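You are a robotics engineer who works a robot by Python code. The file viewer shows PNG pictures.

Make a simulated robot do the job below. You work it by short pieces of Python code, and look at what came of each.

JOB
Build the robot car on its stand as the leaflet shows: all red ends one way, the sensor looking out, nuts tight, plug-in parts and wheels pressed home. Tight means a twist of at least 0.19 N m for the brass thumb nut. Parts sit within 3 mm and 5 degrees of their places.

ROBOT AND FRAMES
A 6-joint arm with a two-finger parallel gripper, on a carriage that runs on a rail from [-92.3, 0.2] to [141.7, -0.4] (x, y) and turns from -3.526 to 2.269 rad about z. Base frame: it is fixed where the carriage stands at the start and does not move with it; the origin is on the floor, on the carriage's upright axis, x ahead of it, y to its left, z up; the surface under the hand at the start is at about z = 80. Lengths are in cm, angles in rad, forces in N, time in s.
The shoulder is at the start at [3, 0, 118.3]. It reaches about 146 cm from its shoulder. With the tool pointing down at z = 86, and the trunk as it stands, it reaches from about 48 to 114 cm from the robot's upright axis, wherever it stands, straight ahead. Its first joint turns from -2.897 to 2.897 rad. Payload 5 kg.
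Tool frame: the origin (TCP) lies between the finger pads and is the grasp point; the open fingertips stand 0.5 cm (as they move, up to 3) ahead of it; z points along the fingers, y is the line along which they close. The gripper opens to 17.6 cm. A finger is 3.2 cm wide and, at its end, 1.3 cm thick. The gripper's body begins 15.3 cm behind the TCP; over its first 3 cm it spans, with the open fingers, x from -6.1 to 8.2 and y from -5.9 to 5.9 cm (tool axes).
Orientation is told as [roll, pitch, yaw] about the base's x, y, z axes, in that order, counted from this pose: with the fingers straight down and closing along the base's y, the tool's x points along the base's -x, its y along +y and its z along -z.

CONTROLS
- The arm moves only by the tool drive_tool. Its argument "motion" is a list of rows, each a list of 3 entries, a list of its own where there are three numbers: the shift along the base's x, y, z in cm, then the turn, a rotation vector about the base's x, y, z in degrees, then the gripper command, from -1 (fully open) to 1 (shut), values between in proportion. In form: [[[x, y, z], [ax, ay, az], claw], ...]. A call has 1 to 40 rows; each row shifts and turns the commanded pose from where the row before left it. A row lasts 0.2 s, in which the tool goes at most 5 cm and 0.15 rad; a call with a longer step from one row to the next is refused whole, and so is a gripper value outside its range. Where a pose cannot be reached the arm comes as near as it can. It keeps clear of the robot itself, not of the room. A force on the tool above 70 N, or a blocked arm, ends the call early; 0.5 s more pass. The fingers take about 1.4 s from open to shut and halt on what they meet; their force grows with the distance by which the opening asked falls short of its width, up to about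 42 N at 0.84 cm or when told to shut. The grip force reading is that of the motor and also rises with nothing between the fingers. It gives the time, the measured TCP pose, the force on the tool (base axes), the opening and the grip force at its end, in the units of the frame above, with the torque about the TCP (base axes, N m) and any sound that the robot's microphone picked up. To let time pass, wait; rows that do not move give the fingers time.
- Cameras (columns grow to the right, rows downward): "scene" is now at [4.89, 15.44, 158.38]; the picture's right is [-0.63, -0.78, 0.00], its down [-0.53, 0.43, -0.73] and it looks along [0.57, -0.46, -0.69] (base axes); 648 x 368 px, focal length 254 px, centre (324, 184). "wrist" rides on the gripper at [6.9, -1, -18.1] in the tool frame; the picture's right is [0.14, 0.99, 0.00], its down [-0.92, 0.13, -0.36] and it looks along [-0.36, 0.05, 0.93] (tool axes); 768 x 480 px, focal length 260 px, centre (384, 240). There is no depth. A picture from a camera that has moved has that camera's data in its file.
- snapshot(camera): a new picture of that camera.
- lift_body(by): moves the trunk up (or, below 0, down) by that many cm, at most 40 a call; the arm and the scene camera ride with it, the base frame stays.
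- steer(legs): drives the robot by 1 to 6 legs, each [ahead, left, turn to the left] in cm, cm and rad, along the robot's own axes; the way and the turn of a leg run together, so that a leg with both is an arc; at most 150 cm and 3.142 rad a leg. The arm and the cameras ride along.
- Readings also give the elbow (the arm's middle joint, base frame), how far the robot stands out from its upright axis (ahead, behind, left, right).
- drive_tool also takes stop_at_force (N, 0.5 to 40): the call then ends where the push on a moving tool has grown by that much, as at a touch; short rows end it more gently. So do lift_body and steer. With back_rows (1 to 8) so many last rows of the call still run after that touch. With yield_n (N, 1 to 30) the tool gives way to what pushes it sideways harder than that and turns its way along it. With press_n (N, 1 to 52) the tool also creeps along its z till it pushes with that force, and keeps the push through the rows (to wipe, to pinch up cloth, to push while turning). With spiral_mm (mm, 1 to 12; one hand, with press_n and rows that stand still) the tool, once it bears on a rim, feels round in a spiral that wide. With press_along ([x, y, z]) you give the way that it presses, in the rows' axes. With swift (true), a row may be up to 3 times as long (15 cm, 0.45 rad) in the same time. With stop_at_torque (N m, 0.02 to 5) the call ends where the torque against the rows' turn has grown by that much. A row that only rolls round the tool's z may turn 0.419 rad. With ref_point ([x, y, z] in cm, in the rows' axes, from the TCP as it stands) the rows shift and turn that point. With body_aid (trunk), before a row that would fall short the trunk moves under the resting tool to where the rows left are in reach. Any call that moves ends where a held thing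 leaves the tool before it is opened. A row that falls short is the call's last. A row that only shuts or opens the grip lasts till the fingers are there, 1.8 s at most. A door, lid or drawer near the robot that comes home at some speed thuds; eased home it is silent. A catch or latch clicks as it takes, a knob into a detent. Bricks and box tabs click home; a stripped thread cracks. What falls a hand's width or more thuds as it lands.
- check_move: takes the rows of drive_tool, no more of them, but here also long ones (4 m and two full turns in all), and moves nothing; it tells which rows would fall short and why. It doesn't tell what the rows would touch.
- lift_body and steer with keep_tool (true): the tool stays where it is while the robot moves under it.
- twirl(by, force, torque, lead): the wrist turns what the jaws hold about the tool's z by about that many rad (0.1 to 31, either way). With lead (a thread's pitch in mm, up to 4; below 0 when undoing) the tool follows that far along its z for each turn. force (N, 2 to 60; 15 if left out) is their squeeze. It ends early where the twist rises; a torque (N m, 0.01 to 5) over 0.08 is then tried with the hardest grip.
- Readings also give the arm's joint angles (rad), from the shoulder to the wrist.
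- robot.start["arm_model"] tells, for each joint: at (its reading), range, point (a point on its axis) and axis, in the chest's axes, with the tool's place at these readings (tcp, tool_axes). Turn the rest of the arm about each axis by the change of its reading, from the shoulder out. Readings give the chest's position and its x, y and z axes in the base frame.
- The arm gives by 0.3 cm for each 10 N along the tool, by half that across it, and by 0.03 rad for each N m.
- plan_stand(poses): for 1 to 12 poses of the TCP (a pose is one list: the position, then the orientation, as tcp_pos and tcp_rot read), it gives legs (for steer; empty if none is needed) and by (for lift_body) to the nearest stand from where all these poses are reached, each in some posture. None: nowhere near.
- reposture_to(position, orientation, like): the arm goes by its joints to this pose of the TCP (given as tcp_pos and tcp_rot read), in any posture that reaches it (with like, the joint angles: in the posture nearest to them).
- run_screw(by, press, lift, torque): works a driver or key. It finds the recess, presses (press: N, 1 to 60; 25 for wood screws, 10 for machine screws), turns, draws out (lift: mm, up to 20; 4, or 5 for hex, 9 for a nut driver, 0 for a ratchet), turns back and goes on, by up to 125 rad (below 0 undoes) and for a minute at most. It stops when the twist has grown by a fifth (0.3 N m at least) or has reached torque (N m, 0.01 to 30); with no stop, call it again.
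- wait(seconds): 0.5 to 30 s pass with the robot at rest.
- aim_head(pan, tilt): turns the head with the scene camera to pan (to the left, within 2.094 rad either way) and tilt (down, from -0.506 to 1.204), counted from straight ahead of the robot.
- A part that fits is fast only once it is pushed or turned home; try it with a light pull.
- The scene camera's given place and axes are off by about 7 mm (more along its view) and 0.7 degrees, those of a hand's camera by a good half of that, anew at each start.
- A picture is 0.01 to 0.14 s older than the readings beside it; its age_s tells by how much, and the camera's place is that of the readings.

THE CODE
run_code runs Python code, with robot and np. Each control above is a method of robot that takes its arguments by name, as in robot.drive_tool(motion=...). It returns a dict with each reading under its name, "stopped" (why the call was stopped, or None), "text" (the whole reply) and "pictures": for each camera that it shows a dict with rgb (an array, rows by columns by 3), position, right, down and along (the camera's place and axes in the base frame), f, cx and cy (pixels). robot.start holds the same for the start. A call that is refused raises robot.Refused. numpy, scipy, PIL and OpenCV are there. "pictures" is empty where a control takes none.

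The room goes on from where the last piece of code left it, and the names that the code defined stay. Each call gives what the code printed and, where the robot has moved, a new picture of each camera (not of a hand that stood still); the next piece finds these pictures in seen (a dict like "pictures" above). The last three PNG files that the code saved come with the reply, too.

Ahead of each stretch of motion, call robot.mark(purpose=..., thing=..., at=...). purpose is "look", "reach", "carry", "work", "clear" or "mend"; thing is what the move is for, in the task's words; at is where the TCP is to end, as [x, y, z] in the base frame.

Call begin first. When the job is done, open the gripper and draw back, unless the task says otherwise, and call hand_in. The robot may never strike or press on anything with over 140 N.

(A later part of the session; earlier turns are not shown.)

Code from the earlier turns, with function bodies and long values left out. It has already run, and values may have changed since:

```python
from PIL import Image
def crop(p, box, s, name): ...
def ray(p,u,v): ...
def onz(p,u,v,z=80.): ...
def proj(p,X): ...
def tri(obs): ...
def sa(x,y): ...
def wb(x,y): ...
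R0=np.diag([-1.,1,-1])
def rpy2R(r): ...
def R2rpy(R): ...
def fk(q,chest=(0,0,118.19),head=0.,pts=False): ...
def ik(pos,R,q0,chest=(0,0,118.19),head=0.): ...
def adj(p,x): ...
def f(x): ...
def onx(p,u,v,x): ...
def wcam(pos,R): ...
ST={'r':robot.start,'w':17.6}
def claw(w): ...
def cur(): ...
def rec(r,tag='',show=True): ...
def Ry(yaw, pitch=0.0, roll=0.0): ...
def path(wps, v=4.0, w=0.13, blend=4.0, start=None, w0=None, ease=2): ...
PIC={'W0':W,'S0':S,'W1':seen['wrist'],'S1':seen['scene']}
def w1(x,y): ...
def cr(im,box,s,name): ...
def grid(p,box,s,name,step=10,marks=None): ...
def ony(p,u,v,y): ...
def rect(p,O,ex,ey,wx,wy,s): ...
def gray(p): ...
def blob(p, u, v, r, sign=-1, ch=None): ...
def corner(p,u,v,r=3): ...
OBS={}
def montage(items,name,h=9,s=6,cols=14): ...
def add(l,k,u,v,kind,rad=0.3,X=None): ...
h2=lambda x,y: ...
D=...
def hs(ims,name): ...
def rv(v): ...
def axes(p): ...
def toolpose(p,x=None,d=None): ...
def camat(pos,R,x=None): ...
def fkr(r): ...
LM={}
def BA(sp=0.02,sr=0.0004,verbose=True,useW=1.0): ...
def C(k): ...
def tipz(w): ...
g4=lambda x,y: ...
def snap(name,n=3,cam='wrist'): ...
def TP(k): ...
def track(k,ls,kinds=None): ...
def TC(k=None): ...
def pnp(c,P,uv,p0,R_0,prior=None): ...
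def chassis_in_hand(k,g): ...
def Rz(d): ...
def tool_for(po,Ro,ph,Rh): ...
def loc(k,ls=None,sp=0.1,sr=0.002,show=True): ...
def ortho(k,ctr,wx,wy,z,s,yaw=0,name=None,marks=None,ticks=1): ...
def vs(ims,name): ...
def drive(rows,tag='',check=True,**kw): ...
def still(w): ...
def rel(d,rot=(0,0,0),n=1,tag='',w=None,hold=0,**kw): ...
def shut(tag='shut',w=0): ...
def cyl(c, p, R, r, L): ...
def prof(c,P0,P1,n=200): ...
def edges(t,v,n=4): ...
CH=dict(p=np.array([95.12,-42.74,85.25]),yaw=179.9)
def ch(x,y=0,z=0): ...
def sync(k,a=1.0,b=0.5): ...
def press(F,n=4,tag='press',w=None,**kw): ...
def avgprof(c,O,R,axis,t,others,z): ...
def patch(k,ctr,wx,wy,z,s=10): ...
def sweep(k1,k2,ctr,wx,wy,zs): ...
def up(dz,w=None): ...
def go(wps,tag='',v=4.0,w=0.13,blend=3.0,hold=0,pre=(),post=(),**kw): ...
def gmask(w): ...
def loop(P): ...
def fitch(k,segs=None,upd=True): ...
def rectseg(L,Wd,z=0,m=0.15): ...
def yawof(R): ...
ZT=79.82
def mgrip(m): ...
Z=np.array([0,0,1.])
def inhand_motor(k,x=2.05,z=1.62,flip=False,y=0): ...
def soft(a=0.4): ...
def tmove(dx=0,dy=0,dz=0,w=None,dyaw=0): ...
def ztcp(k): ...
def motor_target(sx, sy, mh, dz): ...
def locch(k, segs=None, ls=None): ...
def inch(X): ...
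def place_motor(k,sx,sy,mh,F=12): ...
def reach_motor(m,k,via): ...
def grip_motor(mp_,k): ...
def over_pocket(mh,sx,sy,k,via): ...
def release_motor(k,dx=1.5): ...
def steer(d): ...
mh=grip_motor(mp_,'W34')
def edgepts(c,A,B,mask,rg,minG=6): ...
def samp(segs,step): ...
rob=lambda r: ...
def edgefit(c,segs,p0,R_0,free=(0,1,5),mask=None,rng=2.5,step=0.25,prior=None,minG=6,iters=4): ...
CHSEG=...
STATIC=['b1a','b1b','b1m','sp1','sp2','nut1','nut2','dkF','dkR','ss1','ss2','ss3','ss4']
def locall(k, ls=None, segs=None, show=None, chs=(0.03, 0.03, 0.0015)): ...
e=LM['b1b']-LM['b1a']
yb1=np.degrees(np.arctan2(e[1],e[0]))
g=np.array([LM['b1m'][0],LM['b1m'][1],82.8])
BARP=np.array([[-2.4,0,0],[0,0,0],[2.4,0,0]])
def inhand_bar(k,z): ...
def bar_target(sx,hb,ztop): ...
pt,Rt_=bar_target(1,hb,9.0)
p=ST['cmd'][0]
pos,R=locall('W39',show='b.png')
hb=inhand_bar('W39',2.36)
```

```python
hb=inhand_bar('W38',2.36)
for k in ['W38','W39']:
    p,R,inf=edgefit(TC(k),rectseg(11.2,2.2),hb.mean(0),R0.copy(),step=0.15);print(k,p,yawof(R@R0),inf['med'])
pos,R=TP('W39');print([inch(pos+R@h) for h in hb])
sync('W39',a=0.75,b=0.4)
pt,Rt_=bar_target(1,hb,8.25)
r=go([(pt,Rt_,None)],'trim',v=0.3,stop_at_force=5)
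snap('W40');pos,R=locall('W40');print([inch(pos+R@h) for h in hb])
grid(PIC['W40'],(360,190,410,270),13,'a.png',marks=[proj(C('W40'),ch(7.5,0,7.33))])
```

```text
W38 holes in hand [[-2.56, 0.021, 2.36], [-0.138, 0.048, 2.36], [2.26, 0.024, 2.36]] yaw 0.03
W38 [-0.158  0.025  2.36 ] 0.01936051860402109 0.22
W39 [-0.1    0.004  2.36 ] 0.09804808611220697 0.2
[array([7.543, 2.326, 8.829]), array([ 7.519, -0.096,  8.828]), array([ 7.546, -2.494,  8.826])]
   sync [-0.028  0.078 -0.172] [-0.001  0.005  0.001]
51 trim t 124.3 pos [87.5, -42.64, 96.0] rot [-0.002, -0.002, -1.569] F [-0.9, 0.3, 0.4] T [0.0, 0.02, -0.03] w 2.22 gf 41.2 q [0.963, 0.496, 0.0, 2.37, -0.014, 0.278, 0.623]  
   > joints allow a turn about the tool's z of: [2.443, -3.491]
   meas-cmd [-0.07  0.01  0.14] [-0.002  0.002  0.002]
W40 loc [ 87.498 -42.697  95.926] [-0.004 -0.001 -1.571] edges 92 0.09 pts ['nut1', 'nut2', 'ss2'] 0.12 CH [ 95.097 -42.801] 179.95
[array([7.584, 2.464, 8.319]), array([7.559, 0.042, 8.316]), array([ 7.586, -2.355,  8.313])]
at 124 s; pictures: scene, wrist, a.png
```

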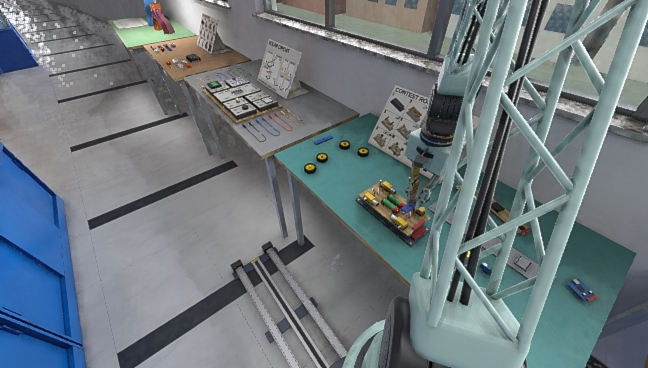

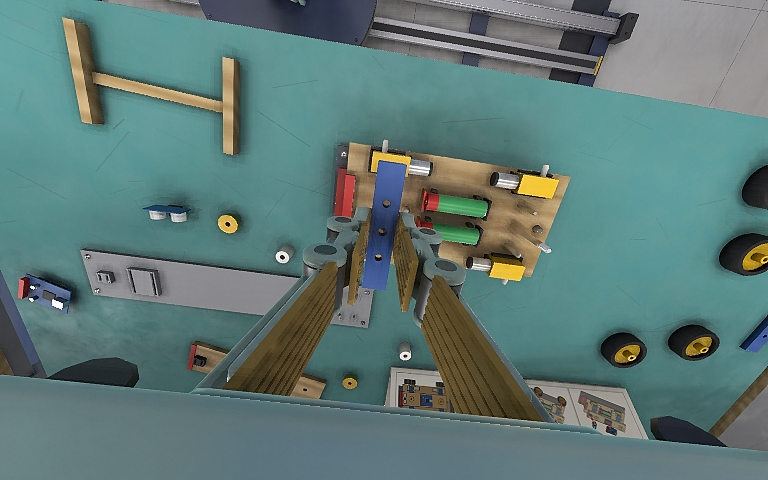

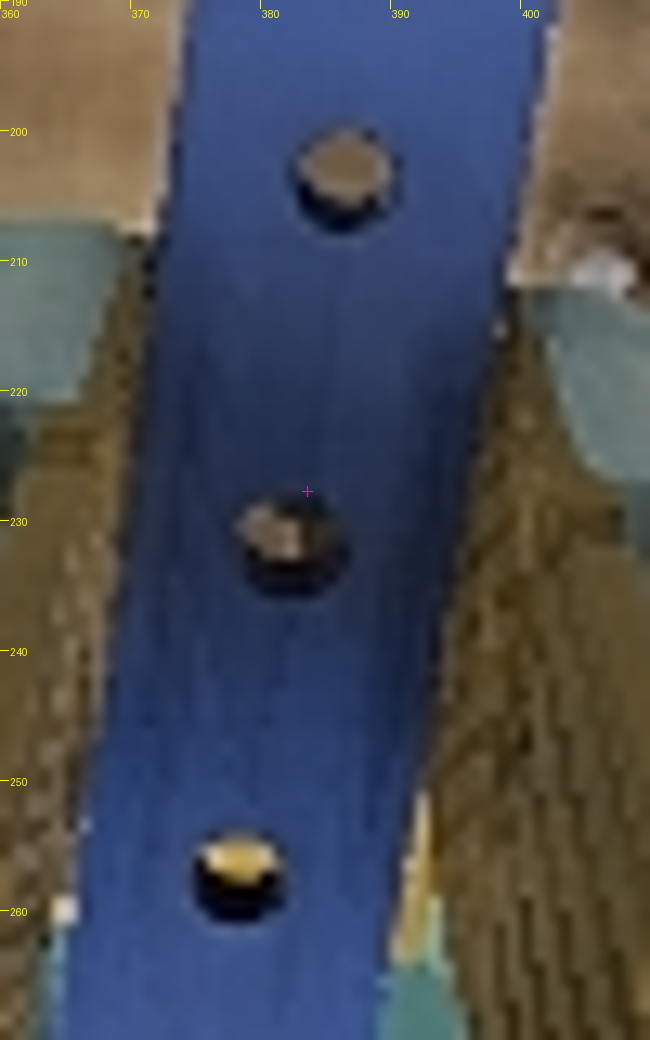

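```python
c_=claw(0)
rows=[[[0.06,0.03,-0.15],[0,0,0],c_]]+[[[0,0,-0.3],[0,0,0],c_]]*3+[[[0,0,-0.45],[0,0,0],c_]]*9+[[[0,0,-0.25],[0,0,0],c_]]*3
r=drive(rows,'lower bar 1',stop_at_force=9,yield_n=3)
snap('W41');pos,R=locall('W41');print([inch(pos+R@h) for h in hb])
grid(PIC['W41'],(320,150,450,300),7,'a.png')
```

```text
52 lower bar 1 t 128.0 pos [87.72, -42.73, 90.65] rot [-0.002, 0.0, -1.569] F [-0.8, -0.3, 2.2] T [0.01, 0.03, 0.0] w 2.22 gf 41.6 q [0.963, 0.592, 0.0, 2.388, -0.023, 0.162, 0.634] STOP stopped in row 16: the force on the tool changed by as much as was asked; the commanded pose now lies on the row's line, as far along as the tool got
   > joints allow a turn about the tool's z of: [2.443, -3.665]
   > stopped in row 16: the force on the tool changed by as much as was asked; the commanded pose now lies on the row's line, as far along as the tool got
   meas-cmd [ 0.09 -0.11  0.  ] [-0.     0.002  0.002]
W41 loc [ 87.594 -42.701  90.629] [-0.004 -0.001 -1.571] edges 92 0.1 pts ['sp2', 'nut1'] 0.07 CH [ 95.095 -42.803] 180.02
[array([7.491, 2.456, 3.02 ]), array([7.462, 0.034, 3.018]), array([ 7.486, -2.363,  3.017])]
at 128 s; pictures: scene, wrist, a.png
```

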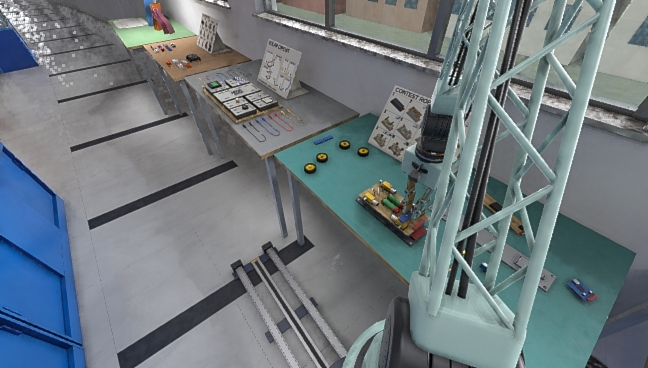

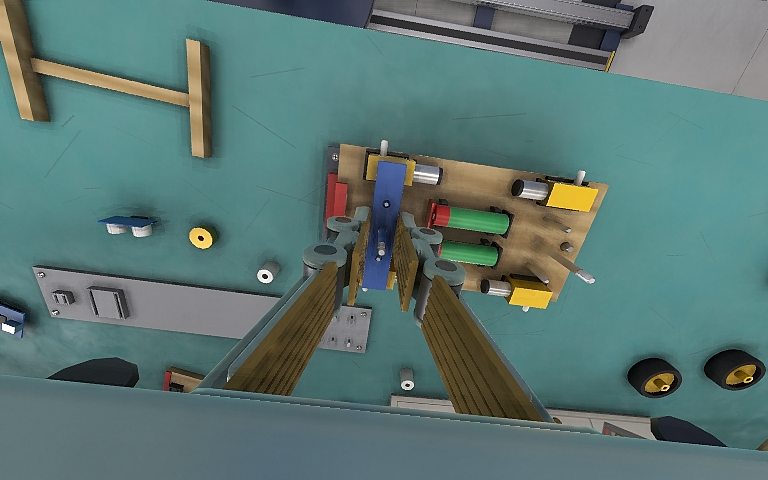

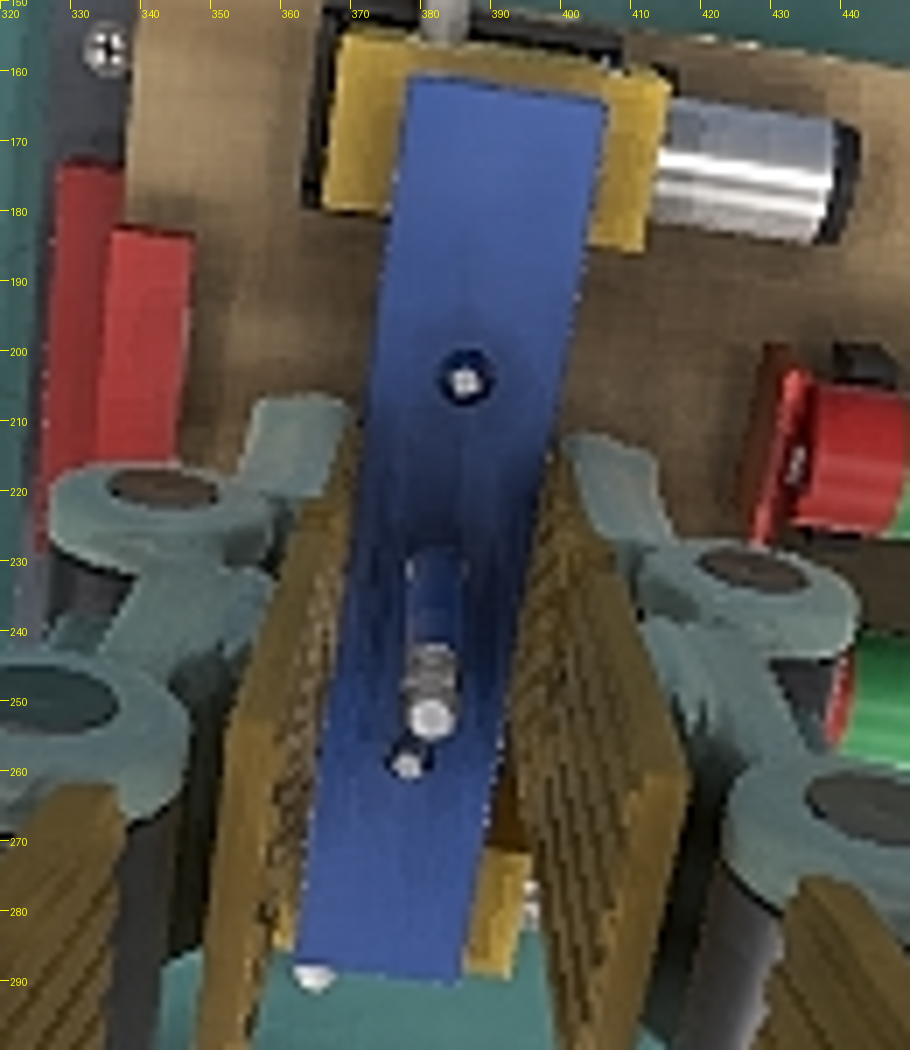

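```python
print([onz(C('W33'),*h2(*a),ZT) for a in [(1250,762),(1303,758),(1340,792),(1100,790),(1100,815)]])
print([onz(C('W29'),*h2(*a),ZT) for a in [(600,757),(600,781),(900,790),(900,812)]])
print(tri([(C('W33'),*h2(1340,792)),(C('W3'),*h2(1536,678))]))
sync('W41',a=0.7,b=0.3)
p=ST['cmd'][0];robot.mark(purpose='clear',thing='blue bar',at=(p+7*Z).tolist())
r=go([(p+[0,0,5.3],None,3.7),(p+[2,-0.5,7.5],None,3.7)],'release',pre=[still(3.3)],blend=1.2);soft(0.3)
g=np.array([151.22,-53.77,83.15]);robot.mark(purpose='reach',thing='blue bar',at=g.tolist())
r=go([([130,-50,98],Ry(-93.7),3.7),(g+[-1,0,8],None,None),(g+4*Z,None,None),(g,None,None)],'to bar 2');soft(0.3)
snap('W42');hb=inhand_bar('W42',ztcp('W42')-80.6)
```

```text
[array([156.897, -26.953,  79.82 ]), array([157.14 , -24.044,  79.82 ]), array([160.399, -21.438,  79.82 ]), array([157.581, -35.263,  79.82 ]), array([159.739, -35.184,  79.82 ])]
[array([157.358, -58.069,  79.82 ]), array([160.502, -57.996,  79.82 ]), array([157.724, -29.333,  79.82 ]), array([160.712, -28.617,  79.82 ])]
(array([157.187, -24.023,  81.334]), [[-5.0, -4.7], [4.9, 2.1]])
   sync [-0.033 -0.085 -0.021] [-0.001  0.004  0.   ]
53 release t 130.5 pos [89.48, -43.34, 98.11] rot [-0.001, 0.001, -1.571] F [0.6, 0.5, 0.0] T [0.01, 0.0, -0.01] w 3.68 gf 0.0 q [0.942, 0.469, 0.0, 2.327, 0.002, 0.346, 0.63]  
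   > joints allow a turn about the tool's z of: [2.269, -3.665]
   meas-cmd [-0.12 -0.16 -0.03] [ 0.001 -0.     0.   ]
54 to bar 2 t 134.9 pos [151.27, -53.84, 83.18] rot [0.0, 0.002, -1.634] F [-0.6, -0.7, -0.4] T [0.01, -0.02, 0.0] w 3.68 gf 0.0 q [0.525, 1.276, 0.0, 0.745, 0.002, 1.121, 1.112]  
   > joints allow a turn about the tool's z of: [1.745, -4.014]
   meas-cmd [ 0.05 -0.07  0.03] [ 0.002 -0.     0.001]
W42 holes in hand [[-2.403, -0.005, 2.6], [0.019, -0.011, 2.6], [2.428, -0.005, 2.6]] yaw -0.01
at 135 s; pictures: scene, wrist
```

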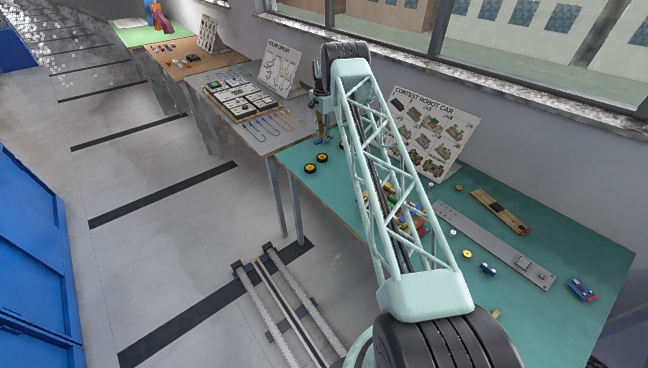

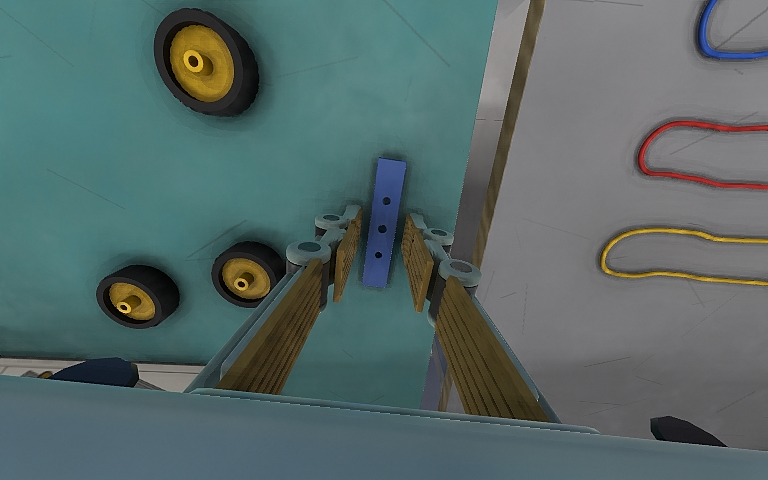

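```python
r=drive([tmove(0,0,0.22,3.0),still(0)],'grip bar 2');snap('W43')
zb=(ztcp('W43')-80.6+2.38)/2
hb=inhand_bar('W43',zb)
pt,Rt_=bar_target(-1,hb,9.2)
robot.mark(purpose='carry',thing='blue bar',at=bar_target(-1,hb,3.0)[0].tolist())
p=ST['cmd'][0]
r=go([(p+[-0.3,0,7],None,None),([135,-50,98],None,None),(pt+[1,0,2],Rt_,None),(pt,None,None)],'bar 2 over stud',blend=2.5)
snap('W44');pos,R=locall('W44');print([inch(pos+R@h) for h in hb])
for k in ['W43','W44']:
    p,R_,inf=edgefit(TC(k),rectseg(11.2,2.2),hb.mean(0),R0.copy(),step=0.15);print(k,p,yawof(R_@R0),inf['med'])
sync('W44',a=0.7,b=0.4)
pt,Rt_=bar_target(-1,hb,8.35)
r=go([(pt,Rt_,None)],'trim',v=0.3,stop_at_force=5)
snap('W45');pos,R=locall('W45');print([inch(pos+R@h) for h in hb])
```

```text
55 grip bar 2 t 135.7 pos [151.35, -53.68, 82.86] rot [0.0, 0.002, -1.634] F [0.1, 0.4, 1.0] T [0.0, 0.02, 0.0] w 2.17 gf 41.3 q [0.525, 1.276, 0.0, 0.749, 0.002, 1.117, 1.112]  
   > joints allow a turn about the tool's z of: [1.745, -4.014]
   meas-cmd [ 0.11  0.11 -0.08] [ 0.002 -0.     0.001]
W43 holes in hand [[-2.408, 0.014, 2.341], [0.025, 0.01, 2.341], [2.416, 0.01, 2.341]] yaw -0.05
56 bar 2 over stud t 139.6 pos [102.6, -42.73, 96.77] rot [-0.003, -0.001, -1.574] F [0.5, 0.1, 0.1] T [0.01, 0.01, -0.02] w 2.17 gf 41.3 q [0.764, 0.559, 0.0, 2.154, -0.007, 0.431, 0.819]  
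   > joints allow a turn about the tool's z of: [2.094, -3.84]
   meas-cmd [ 0.02  0.08 -0.02] [-0.001  0.003 -0.003]
W44 loc [102.552 -42.75   96.74 ] [-0.004  0.    -1.574] edges 80 0.1 pts ['sp1', 'nut1'] 0.08 CH [ 95.085 -42.807] 180.02
[array([-7.463,  2.353,  9.148]), array([-7.467, -0.079,  9.149]), array([-7.475, -2.47 ,  9.149])]
W43 [-0.001  0.013  2.341] -0.12194326152445235 0.3
W44 [0.053 0.004 2.341] -0.02648770641295377 0.2
   sync [-0.032  0.061 -0.051] [ 0.     0.004 -0.003]
57 trim t 140.8 pos [102.69, -42.78, 95.94] rot [-0.003, -0.001, -1.574] F [0.1, -1.0, 0.2] T [0.01, -0.03, 0.02] w 2.17 gf 41.2 q [0.764, 0.571, 0.0, 2.155, -0.007, 0.417, 0.819]  
   > joints allow a turn about the tool's z of: [2.094, -3.84]
   meas-cmd [ 0.12  0.03 -0.  ] [-0.001  0.003 -0.003]
W45 loc [102.614 -42.831  95.967] [-0.004 -0.    -1.573] edges 82 0.1 pts ['sp1', 'nut1'] 0.04 CH [ 95.085 -42.804] 180.04
[array([-7.526,  2.441,  8.377]), array([-7.53 ,  0.008,  8.376]), array([-7.538, -2.383,  8.375])]
at 141 s; pictures: scene, wrist
```

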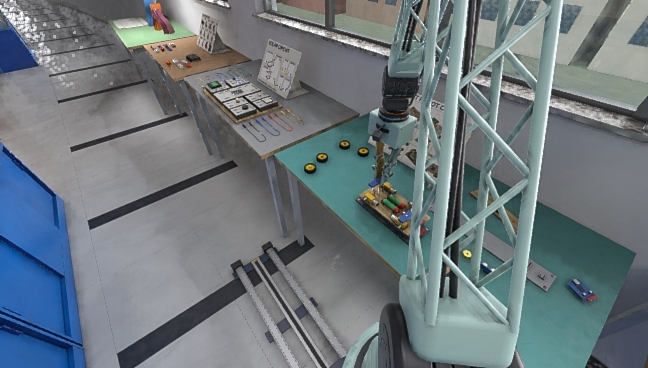

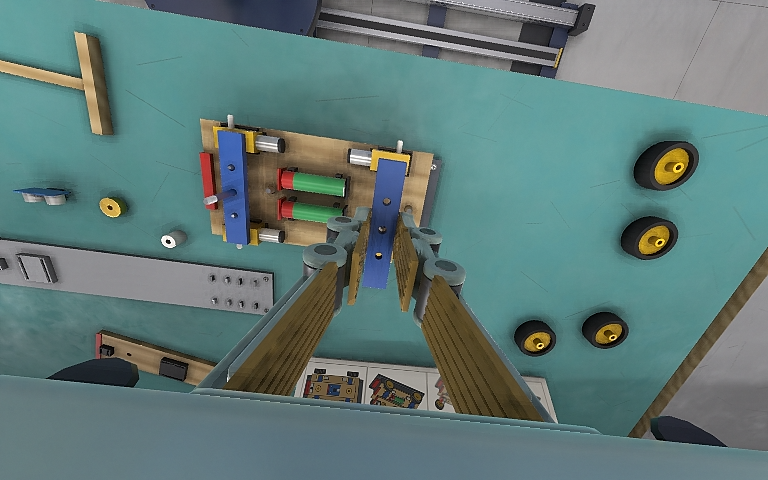

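```python
rows=[[[-0.03,0.01,-0.2],[0,0,0],c_]]+[[[0,0,-0.3],[0,0,0],c_]]*3+[[[0,0,-0.45],[0,0,0],c_]]*9+[[[0,0,-0.25],[0,0,0],c_]]*3
r=drive(rows,'lower bar 2',stop_at_force=9,yield_n=3)
snap('W46');pos,R=locall('W46');print([inch(pos+R@h) for h in hb])
grid(PIC['W46'],(320,150,450,300),7,'a.png')
hs([grid(PIC['W25'],(205,0,260,50),10,None),grid(PIC['W28'],(325,15,375,65),10,None),grid(PIC['W12'],(365,38,415,92),10,None)],'b.png')
for k in ['W28','W25']: pos,R=locall(k,chs=(1e-4,1e-4,1e-5),segs=CHSEG[:1])
hs([ortho('W28',LM['sp1'],4,4,LM['sp1'][2],130),ortho('W12',LM['nut1'],4,4,LM['nut1'][2],130),ortho('W28',LM['nut2'],4,4,LM['nut2'][2],130)],'c.png')
```

```text
58 lower bar 2 t 144.5 pos [102.58, -42.9, 90.69] rot [-0.005, 0.003, -1.572] F [0.2, 0.1, 1.7] T [0.06, 0.01, 0.0] w 2.17 gf 41.6 q [0.766, 0.651, 0.0, 2.173, -0.005, 0.321, 0.815] STOP stopped in row 16: the force on the tool changed by as much as was asked; the commanded pose now lies on the row's line, as far along as the tool got
   > joints allow a turn about the tool's z of: [2.094, -3.84]
   > stopped in row 16: the force on the tool changed by as much as was asked; the commanded pose now lies on the row's line, as far along as the tool got
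   meas-cmd [ 0.04 -0.1   0.  ] [ 0.003  0.005 -0.001]
W46 loc [102.563 -42.786  90.615] [-0.004  0.002 -1.573] edges 76 0.1 pts ['sp1', 'nut1'] 0.11 CH [ 95.077 -42.808] 180.05
[array([-7.482,  2.387,  3.018]), array([-7.485, -0.045,  3.023]), array([-7.492, -2.437,  3.029])]
W28 loc [ 89.393 -47.595  90.244] [-0.001 -0.008 -0.   ] edges 11 0.19 pts ['sp1', 'sp2', 'nut2', 'dkR', 'ss1', 'ss2'] 0.09 CH [ 95.077 -42.808] 180.05
W25 loc [ 89.493 -38.006  90.176] [ 0.    -0.    -0.021] edges 11 0.1 pts ['sp1', 'sp2', 'ss1', 'ss2'] 0.33 CH [ 95.077 -42.808] 180.05
at 145 s; pictures: scene, wrist, a.png, b.png, c.png
```

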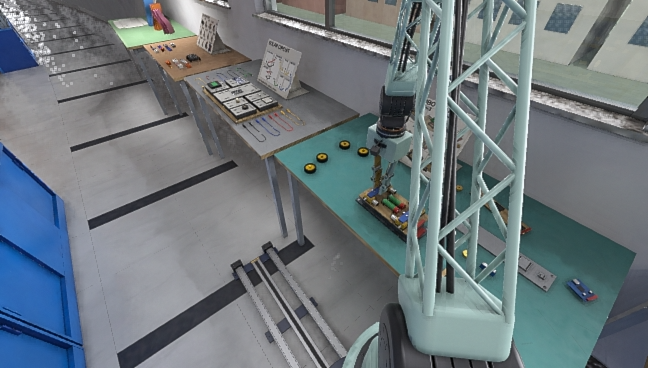

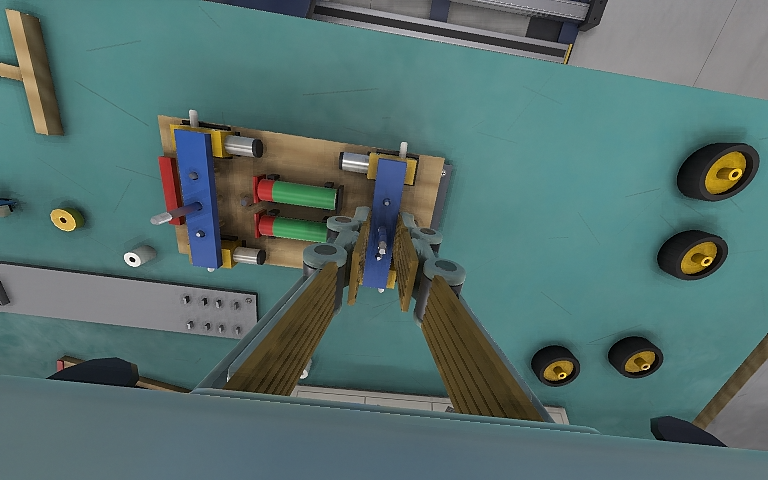

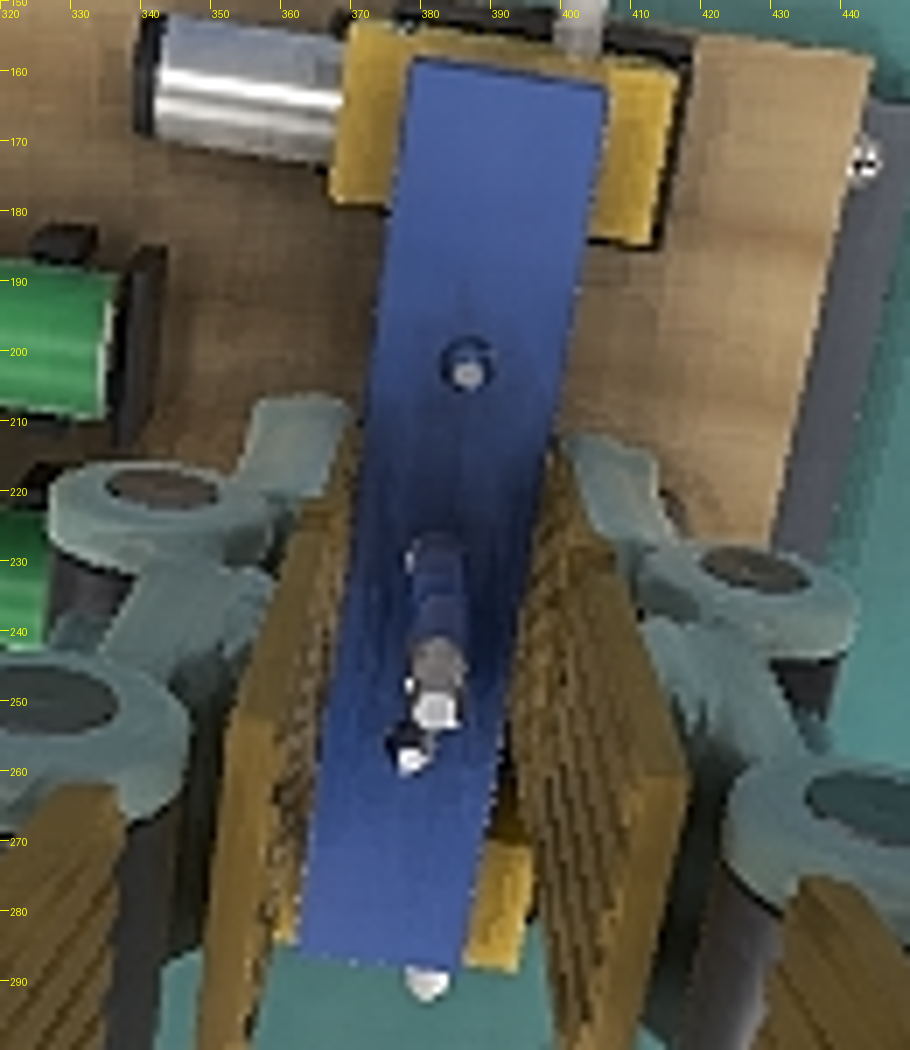

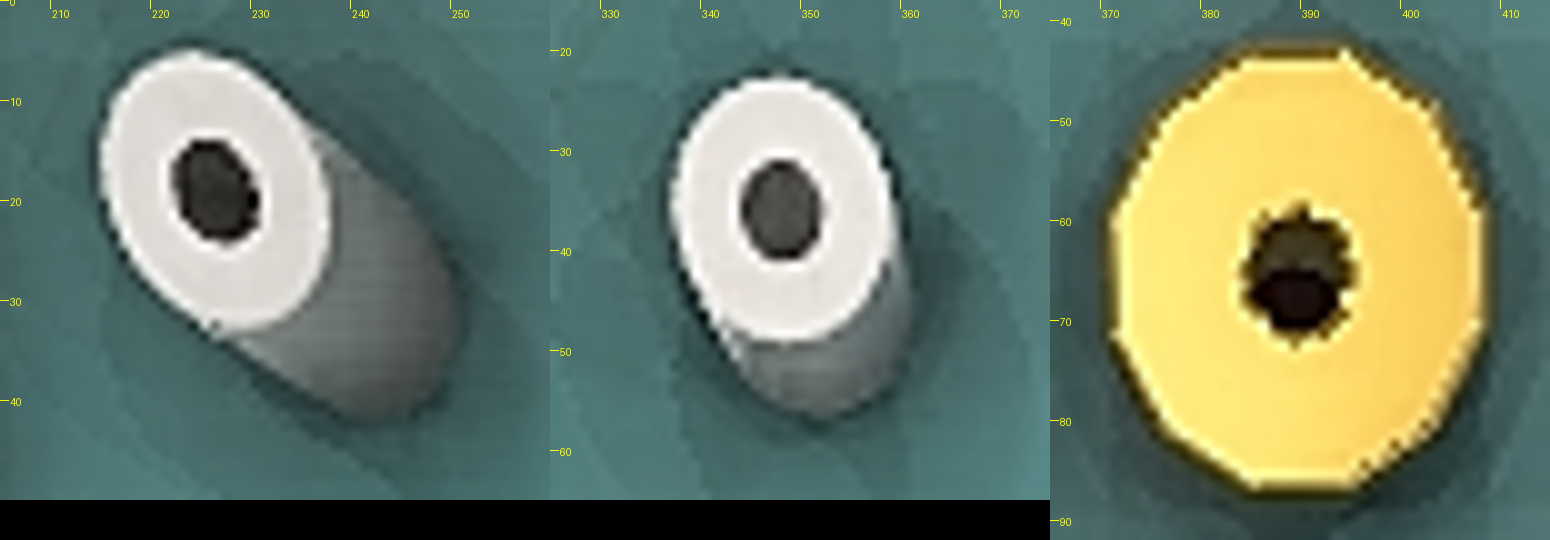

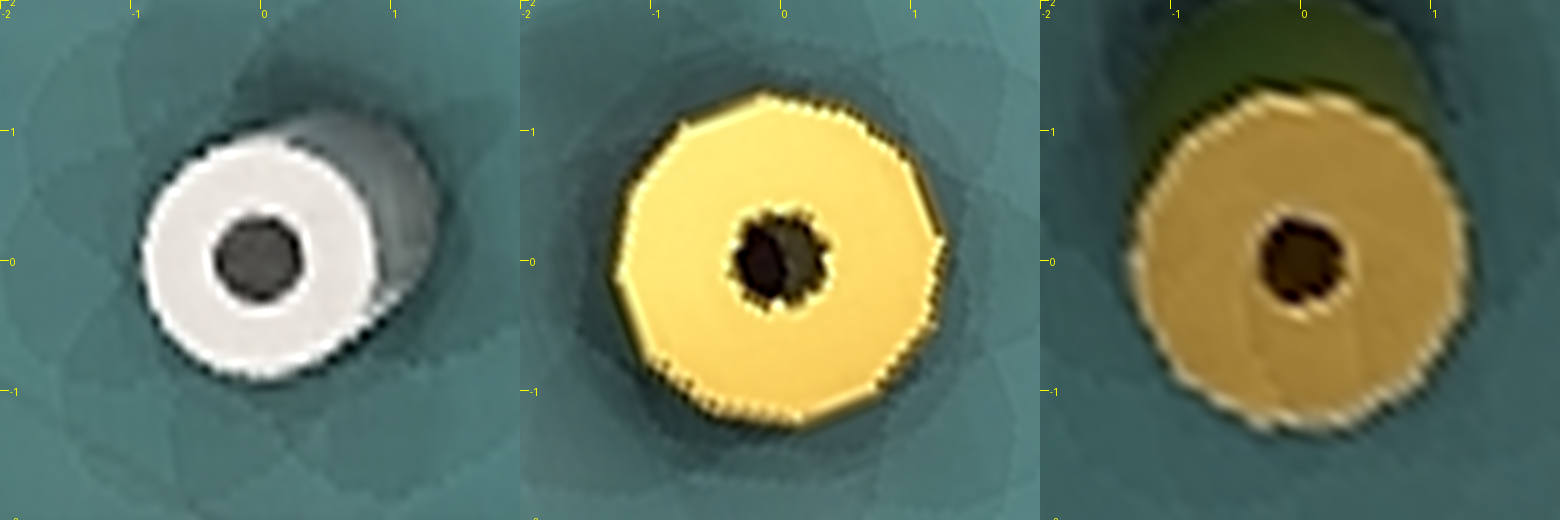

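```python
ex=np.array([-1,-0.027,0]);ex/=np.linalg.norm(ex);ey=-(np.cross([0,0,1],ex)*0.5+np.array([0,0,.866]))
O=LM['lfc']-42*ex-30*ey
def lf(k,x0,y0,wx,wy,s): return Image.fromarray(rect(C(k),O+x0*ex+y0*ey,ex,ey,wx,wy,s))
hs([lf('W19',10.5,19.5,11,10,80),lf('W26',20.5,19.5,11,10,80)],'a.png')
hs([lf('W37',30.5,19.5,11.5,10,90),lf('W33',0.5,19.5,11,10,70)],'b.png')
hs([grid(PIC['W42'],(145,0,270,125),7,None),grid(PIC['W46'],(668,130,768,215),8,None)],'c.png')
```

```text
at 145 s; pictures: a.png, b.png, c.png
```

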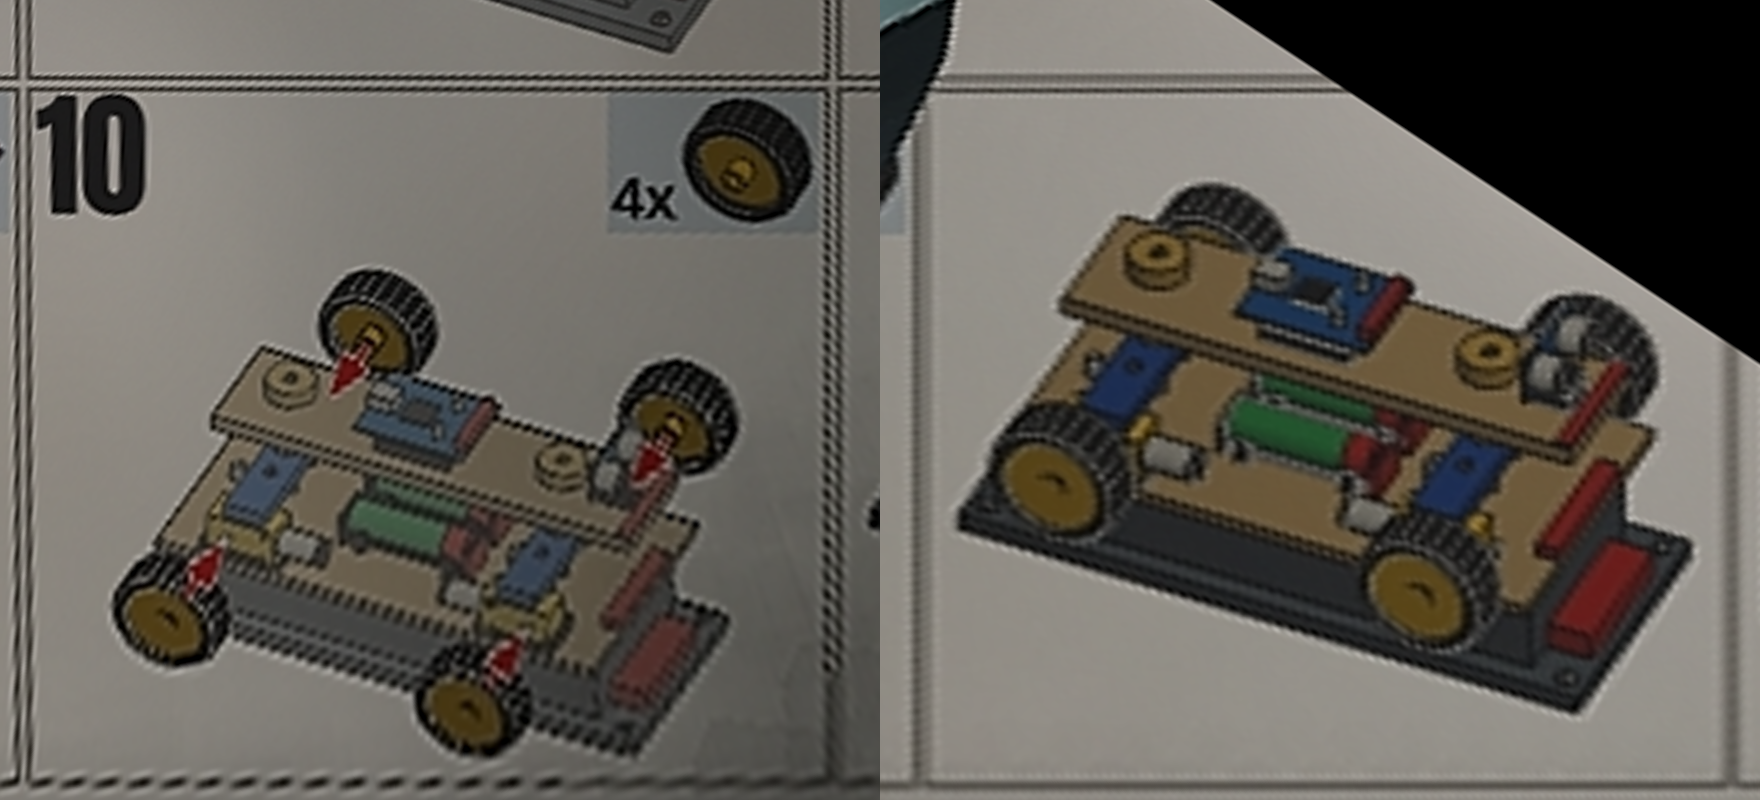

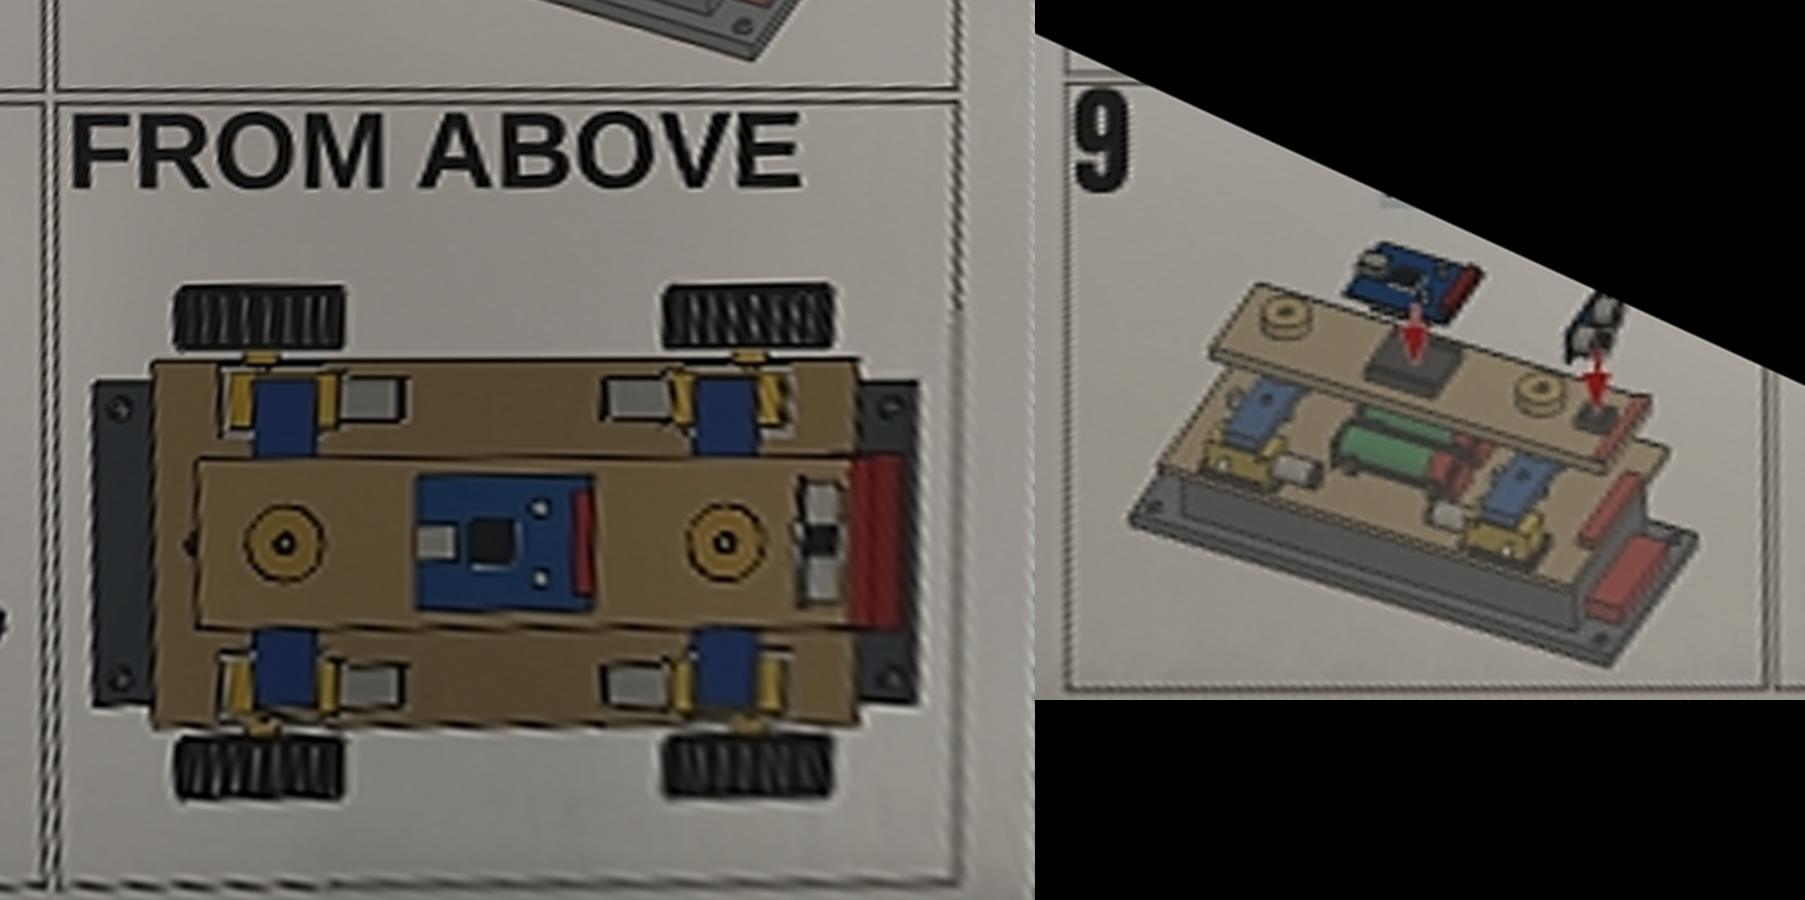

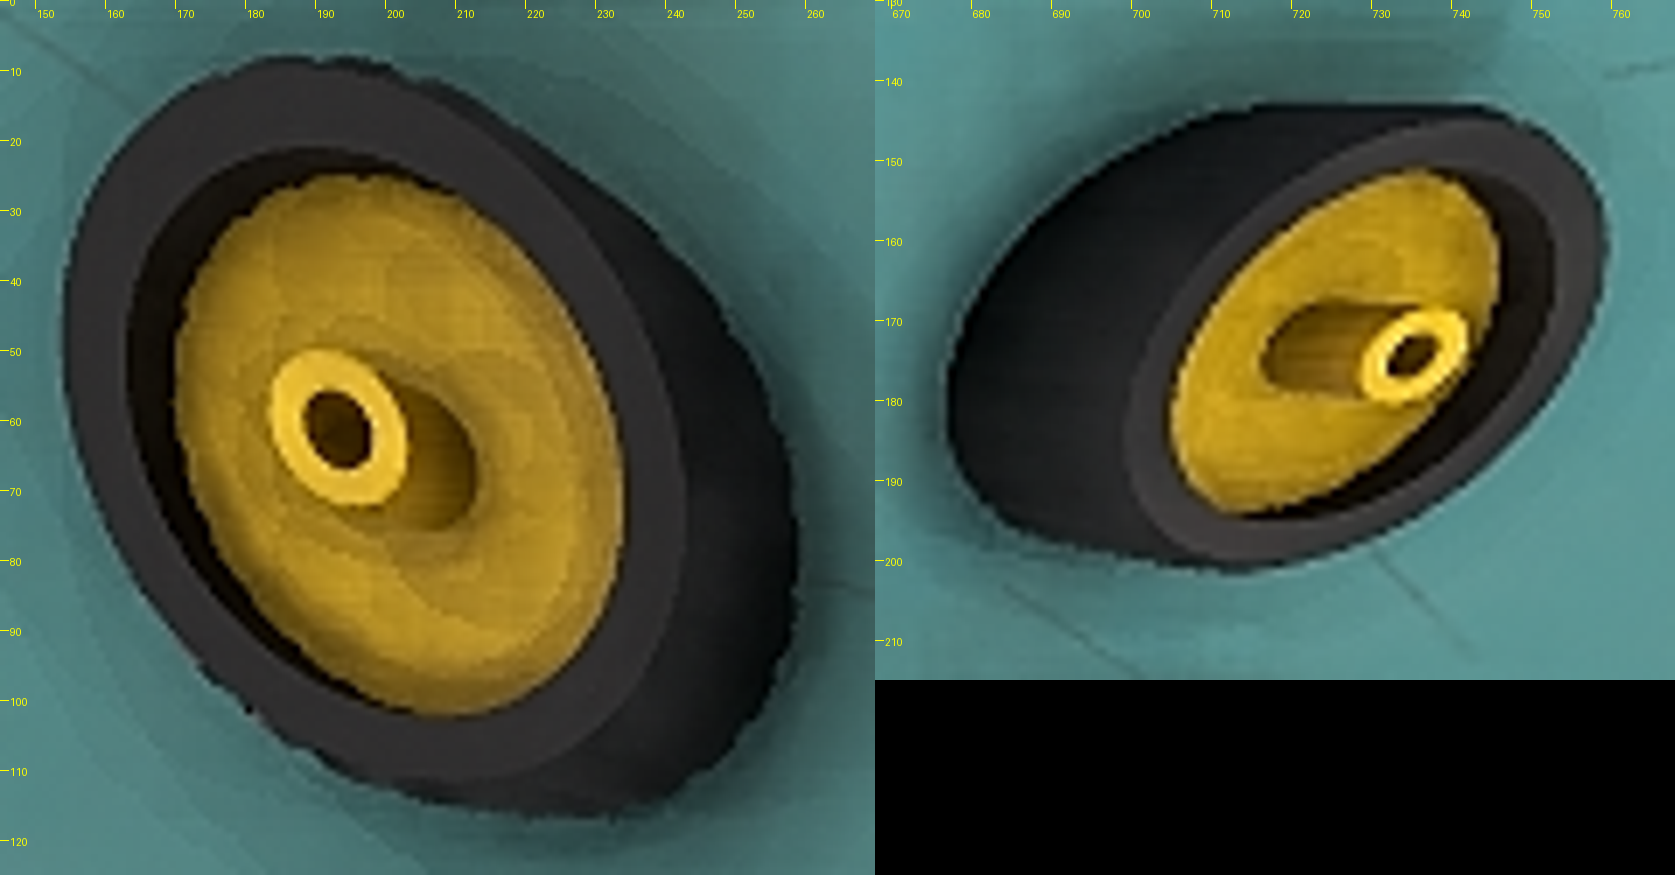

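```python
sync('W46',a=0.7,b=0.3)
p=ST['cmd'][0];robot.mark(purpose='clear',thing='blue bar',at=(p+7*Z).tolist())
r=go([(p+[0,0,5.3],None,3.4),(p+[-1,-1.5,7.5],None,3.4)],'release',pre=[still(3.2)],blend=1.2)
g=np.array([*LM['sp1'][:2],83.2]);robot.mark(purpose='reach',thing='spacer',at=g.tolist())
steer(-18);snap('W47');locall('W47');sync('W47',a=0.8,b=0.4)
r=go([(g+[0.5,0.5,9],Ry(-90),3.4),(g+4*Z,None,None),(g,None,None)],'to spacer 1');soft(0.3)
snap('W48')
def ring(r,z=0,n=24,a0=0,a1=360): 
    P=[(r*np.cos(a),r*np.sin(a),z) for a in np.radians(np.linspace(a0,a1,n+1))];return [(P[i],P[i+1]) for i in range(n)]
def inhand_round(k,z,ro,ri=0.35,p0=(0,0)):
    c=TC(k);X=np.array([*p0,z]);u,v=proj(c,X);uv=blob(PIC[k],u,v,ri*260/((X-c['position'])@c['along']));h=onz(c,*uv,z)
    p,R,inf=edgefit(c,ring(ro)+ring(ri,n=12),h,np.eye(3),free=(0,1),step=0.1,rng=1.5)
    print(k,'hole',h,'ring',p,inf['n'],inf['med']);return p
hp=inhand_round('W48',ztcp('W48')-81.98,0.9)
grid(PIC['W48'],(340,190,430,270),10,'a.png',marks=[proj(TC(),hp)])
Image.fromarray(PIC['W47']['rgb']).resize((1536,960),Image.BICUBIC).save('b.png')
```

```text
sync [ 0.019  0.019 -0.075] [ 0.002  0.004 -0.002]
59 release t 146.5 pos [101.75, -44.25, 98.24] rot [-0.001, 0.0, -1.573] F [0.1, 0.3, -0.8] T [-0.02, -0.04, 0.02] w 3.27 gf 0.0 q [0.796, 0.541, 0.0, 2.143, 0.0, 0.459, 0.78]  
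   > joints allow a turn about the tool's z of: [2.094, -3.665]
   meas-cmd [0.19 0.04 0.1 ] [-0.001 -0.    -0.002]
60 steer t 148.6 pos [83.55, -44.4, 98.19] rot [-0.003, -0.001, -1.575] F [0.9, 0.0, 0.0] T [0.01, 0.02, 0.0] w 3.27 gf 0.0 q [0.794, 0.541, 0.0, 2.142, -0.005, 0.459, 0.787]  
[36.93, 0.01, 0.0] [37.11, -0.07, 118.31] [[1.0, 0.0011, 0.0], [-0.0011, 1.0, 0.0001], [0.0, -0.0001, 1.0]]
W47 loc [ 83.559 -44.471  98.135] [-0.003 -0.001 -1.576] edges 109 0.1 pts ['nut1', 'nut2', 'dkR', 'ss1', 'ss2', 'ss3'] 0.31 CH [ 95.058 -42.799] 180.05
   sync [ 0.009 -0.071 -0.055] [-0.002  0.002 -0.002]
61 to spacer 1 t 150.6 pos [75.0, -52.32, 83.24] rot [-0.004, -0.001, -1.575] F [0.4, 0.2, -0.6] T [-0.04, -0.05, 0.0] w 3.27 gf 0.0 q [0.981, 0.775, 0.0, 2.154, -0.01, 0.213, 0.606]  
   > joints allow a turn about the tool's z of: [2.443, -3.665]
   meas-cmd [-0.05  0.26  0.04] [-0.001  0.004 -0.004]
W48 hole [-0.153  0.125  1.23 ] ring [-0.159  0.122  1.23 ] 58 0.09
at 151 s; pictures: scene, wrist, a.png, b.png
```

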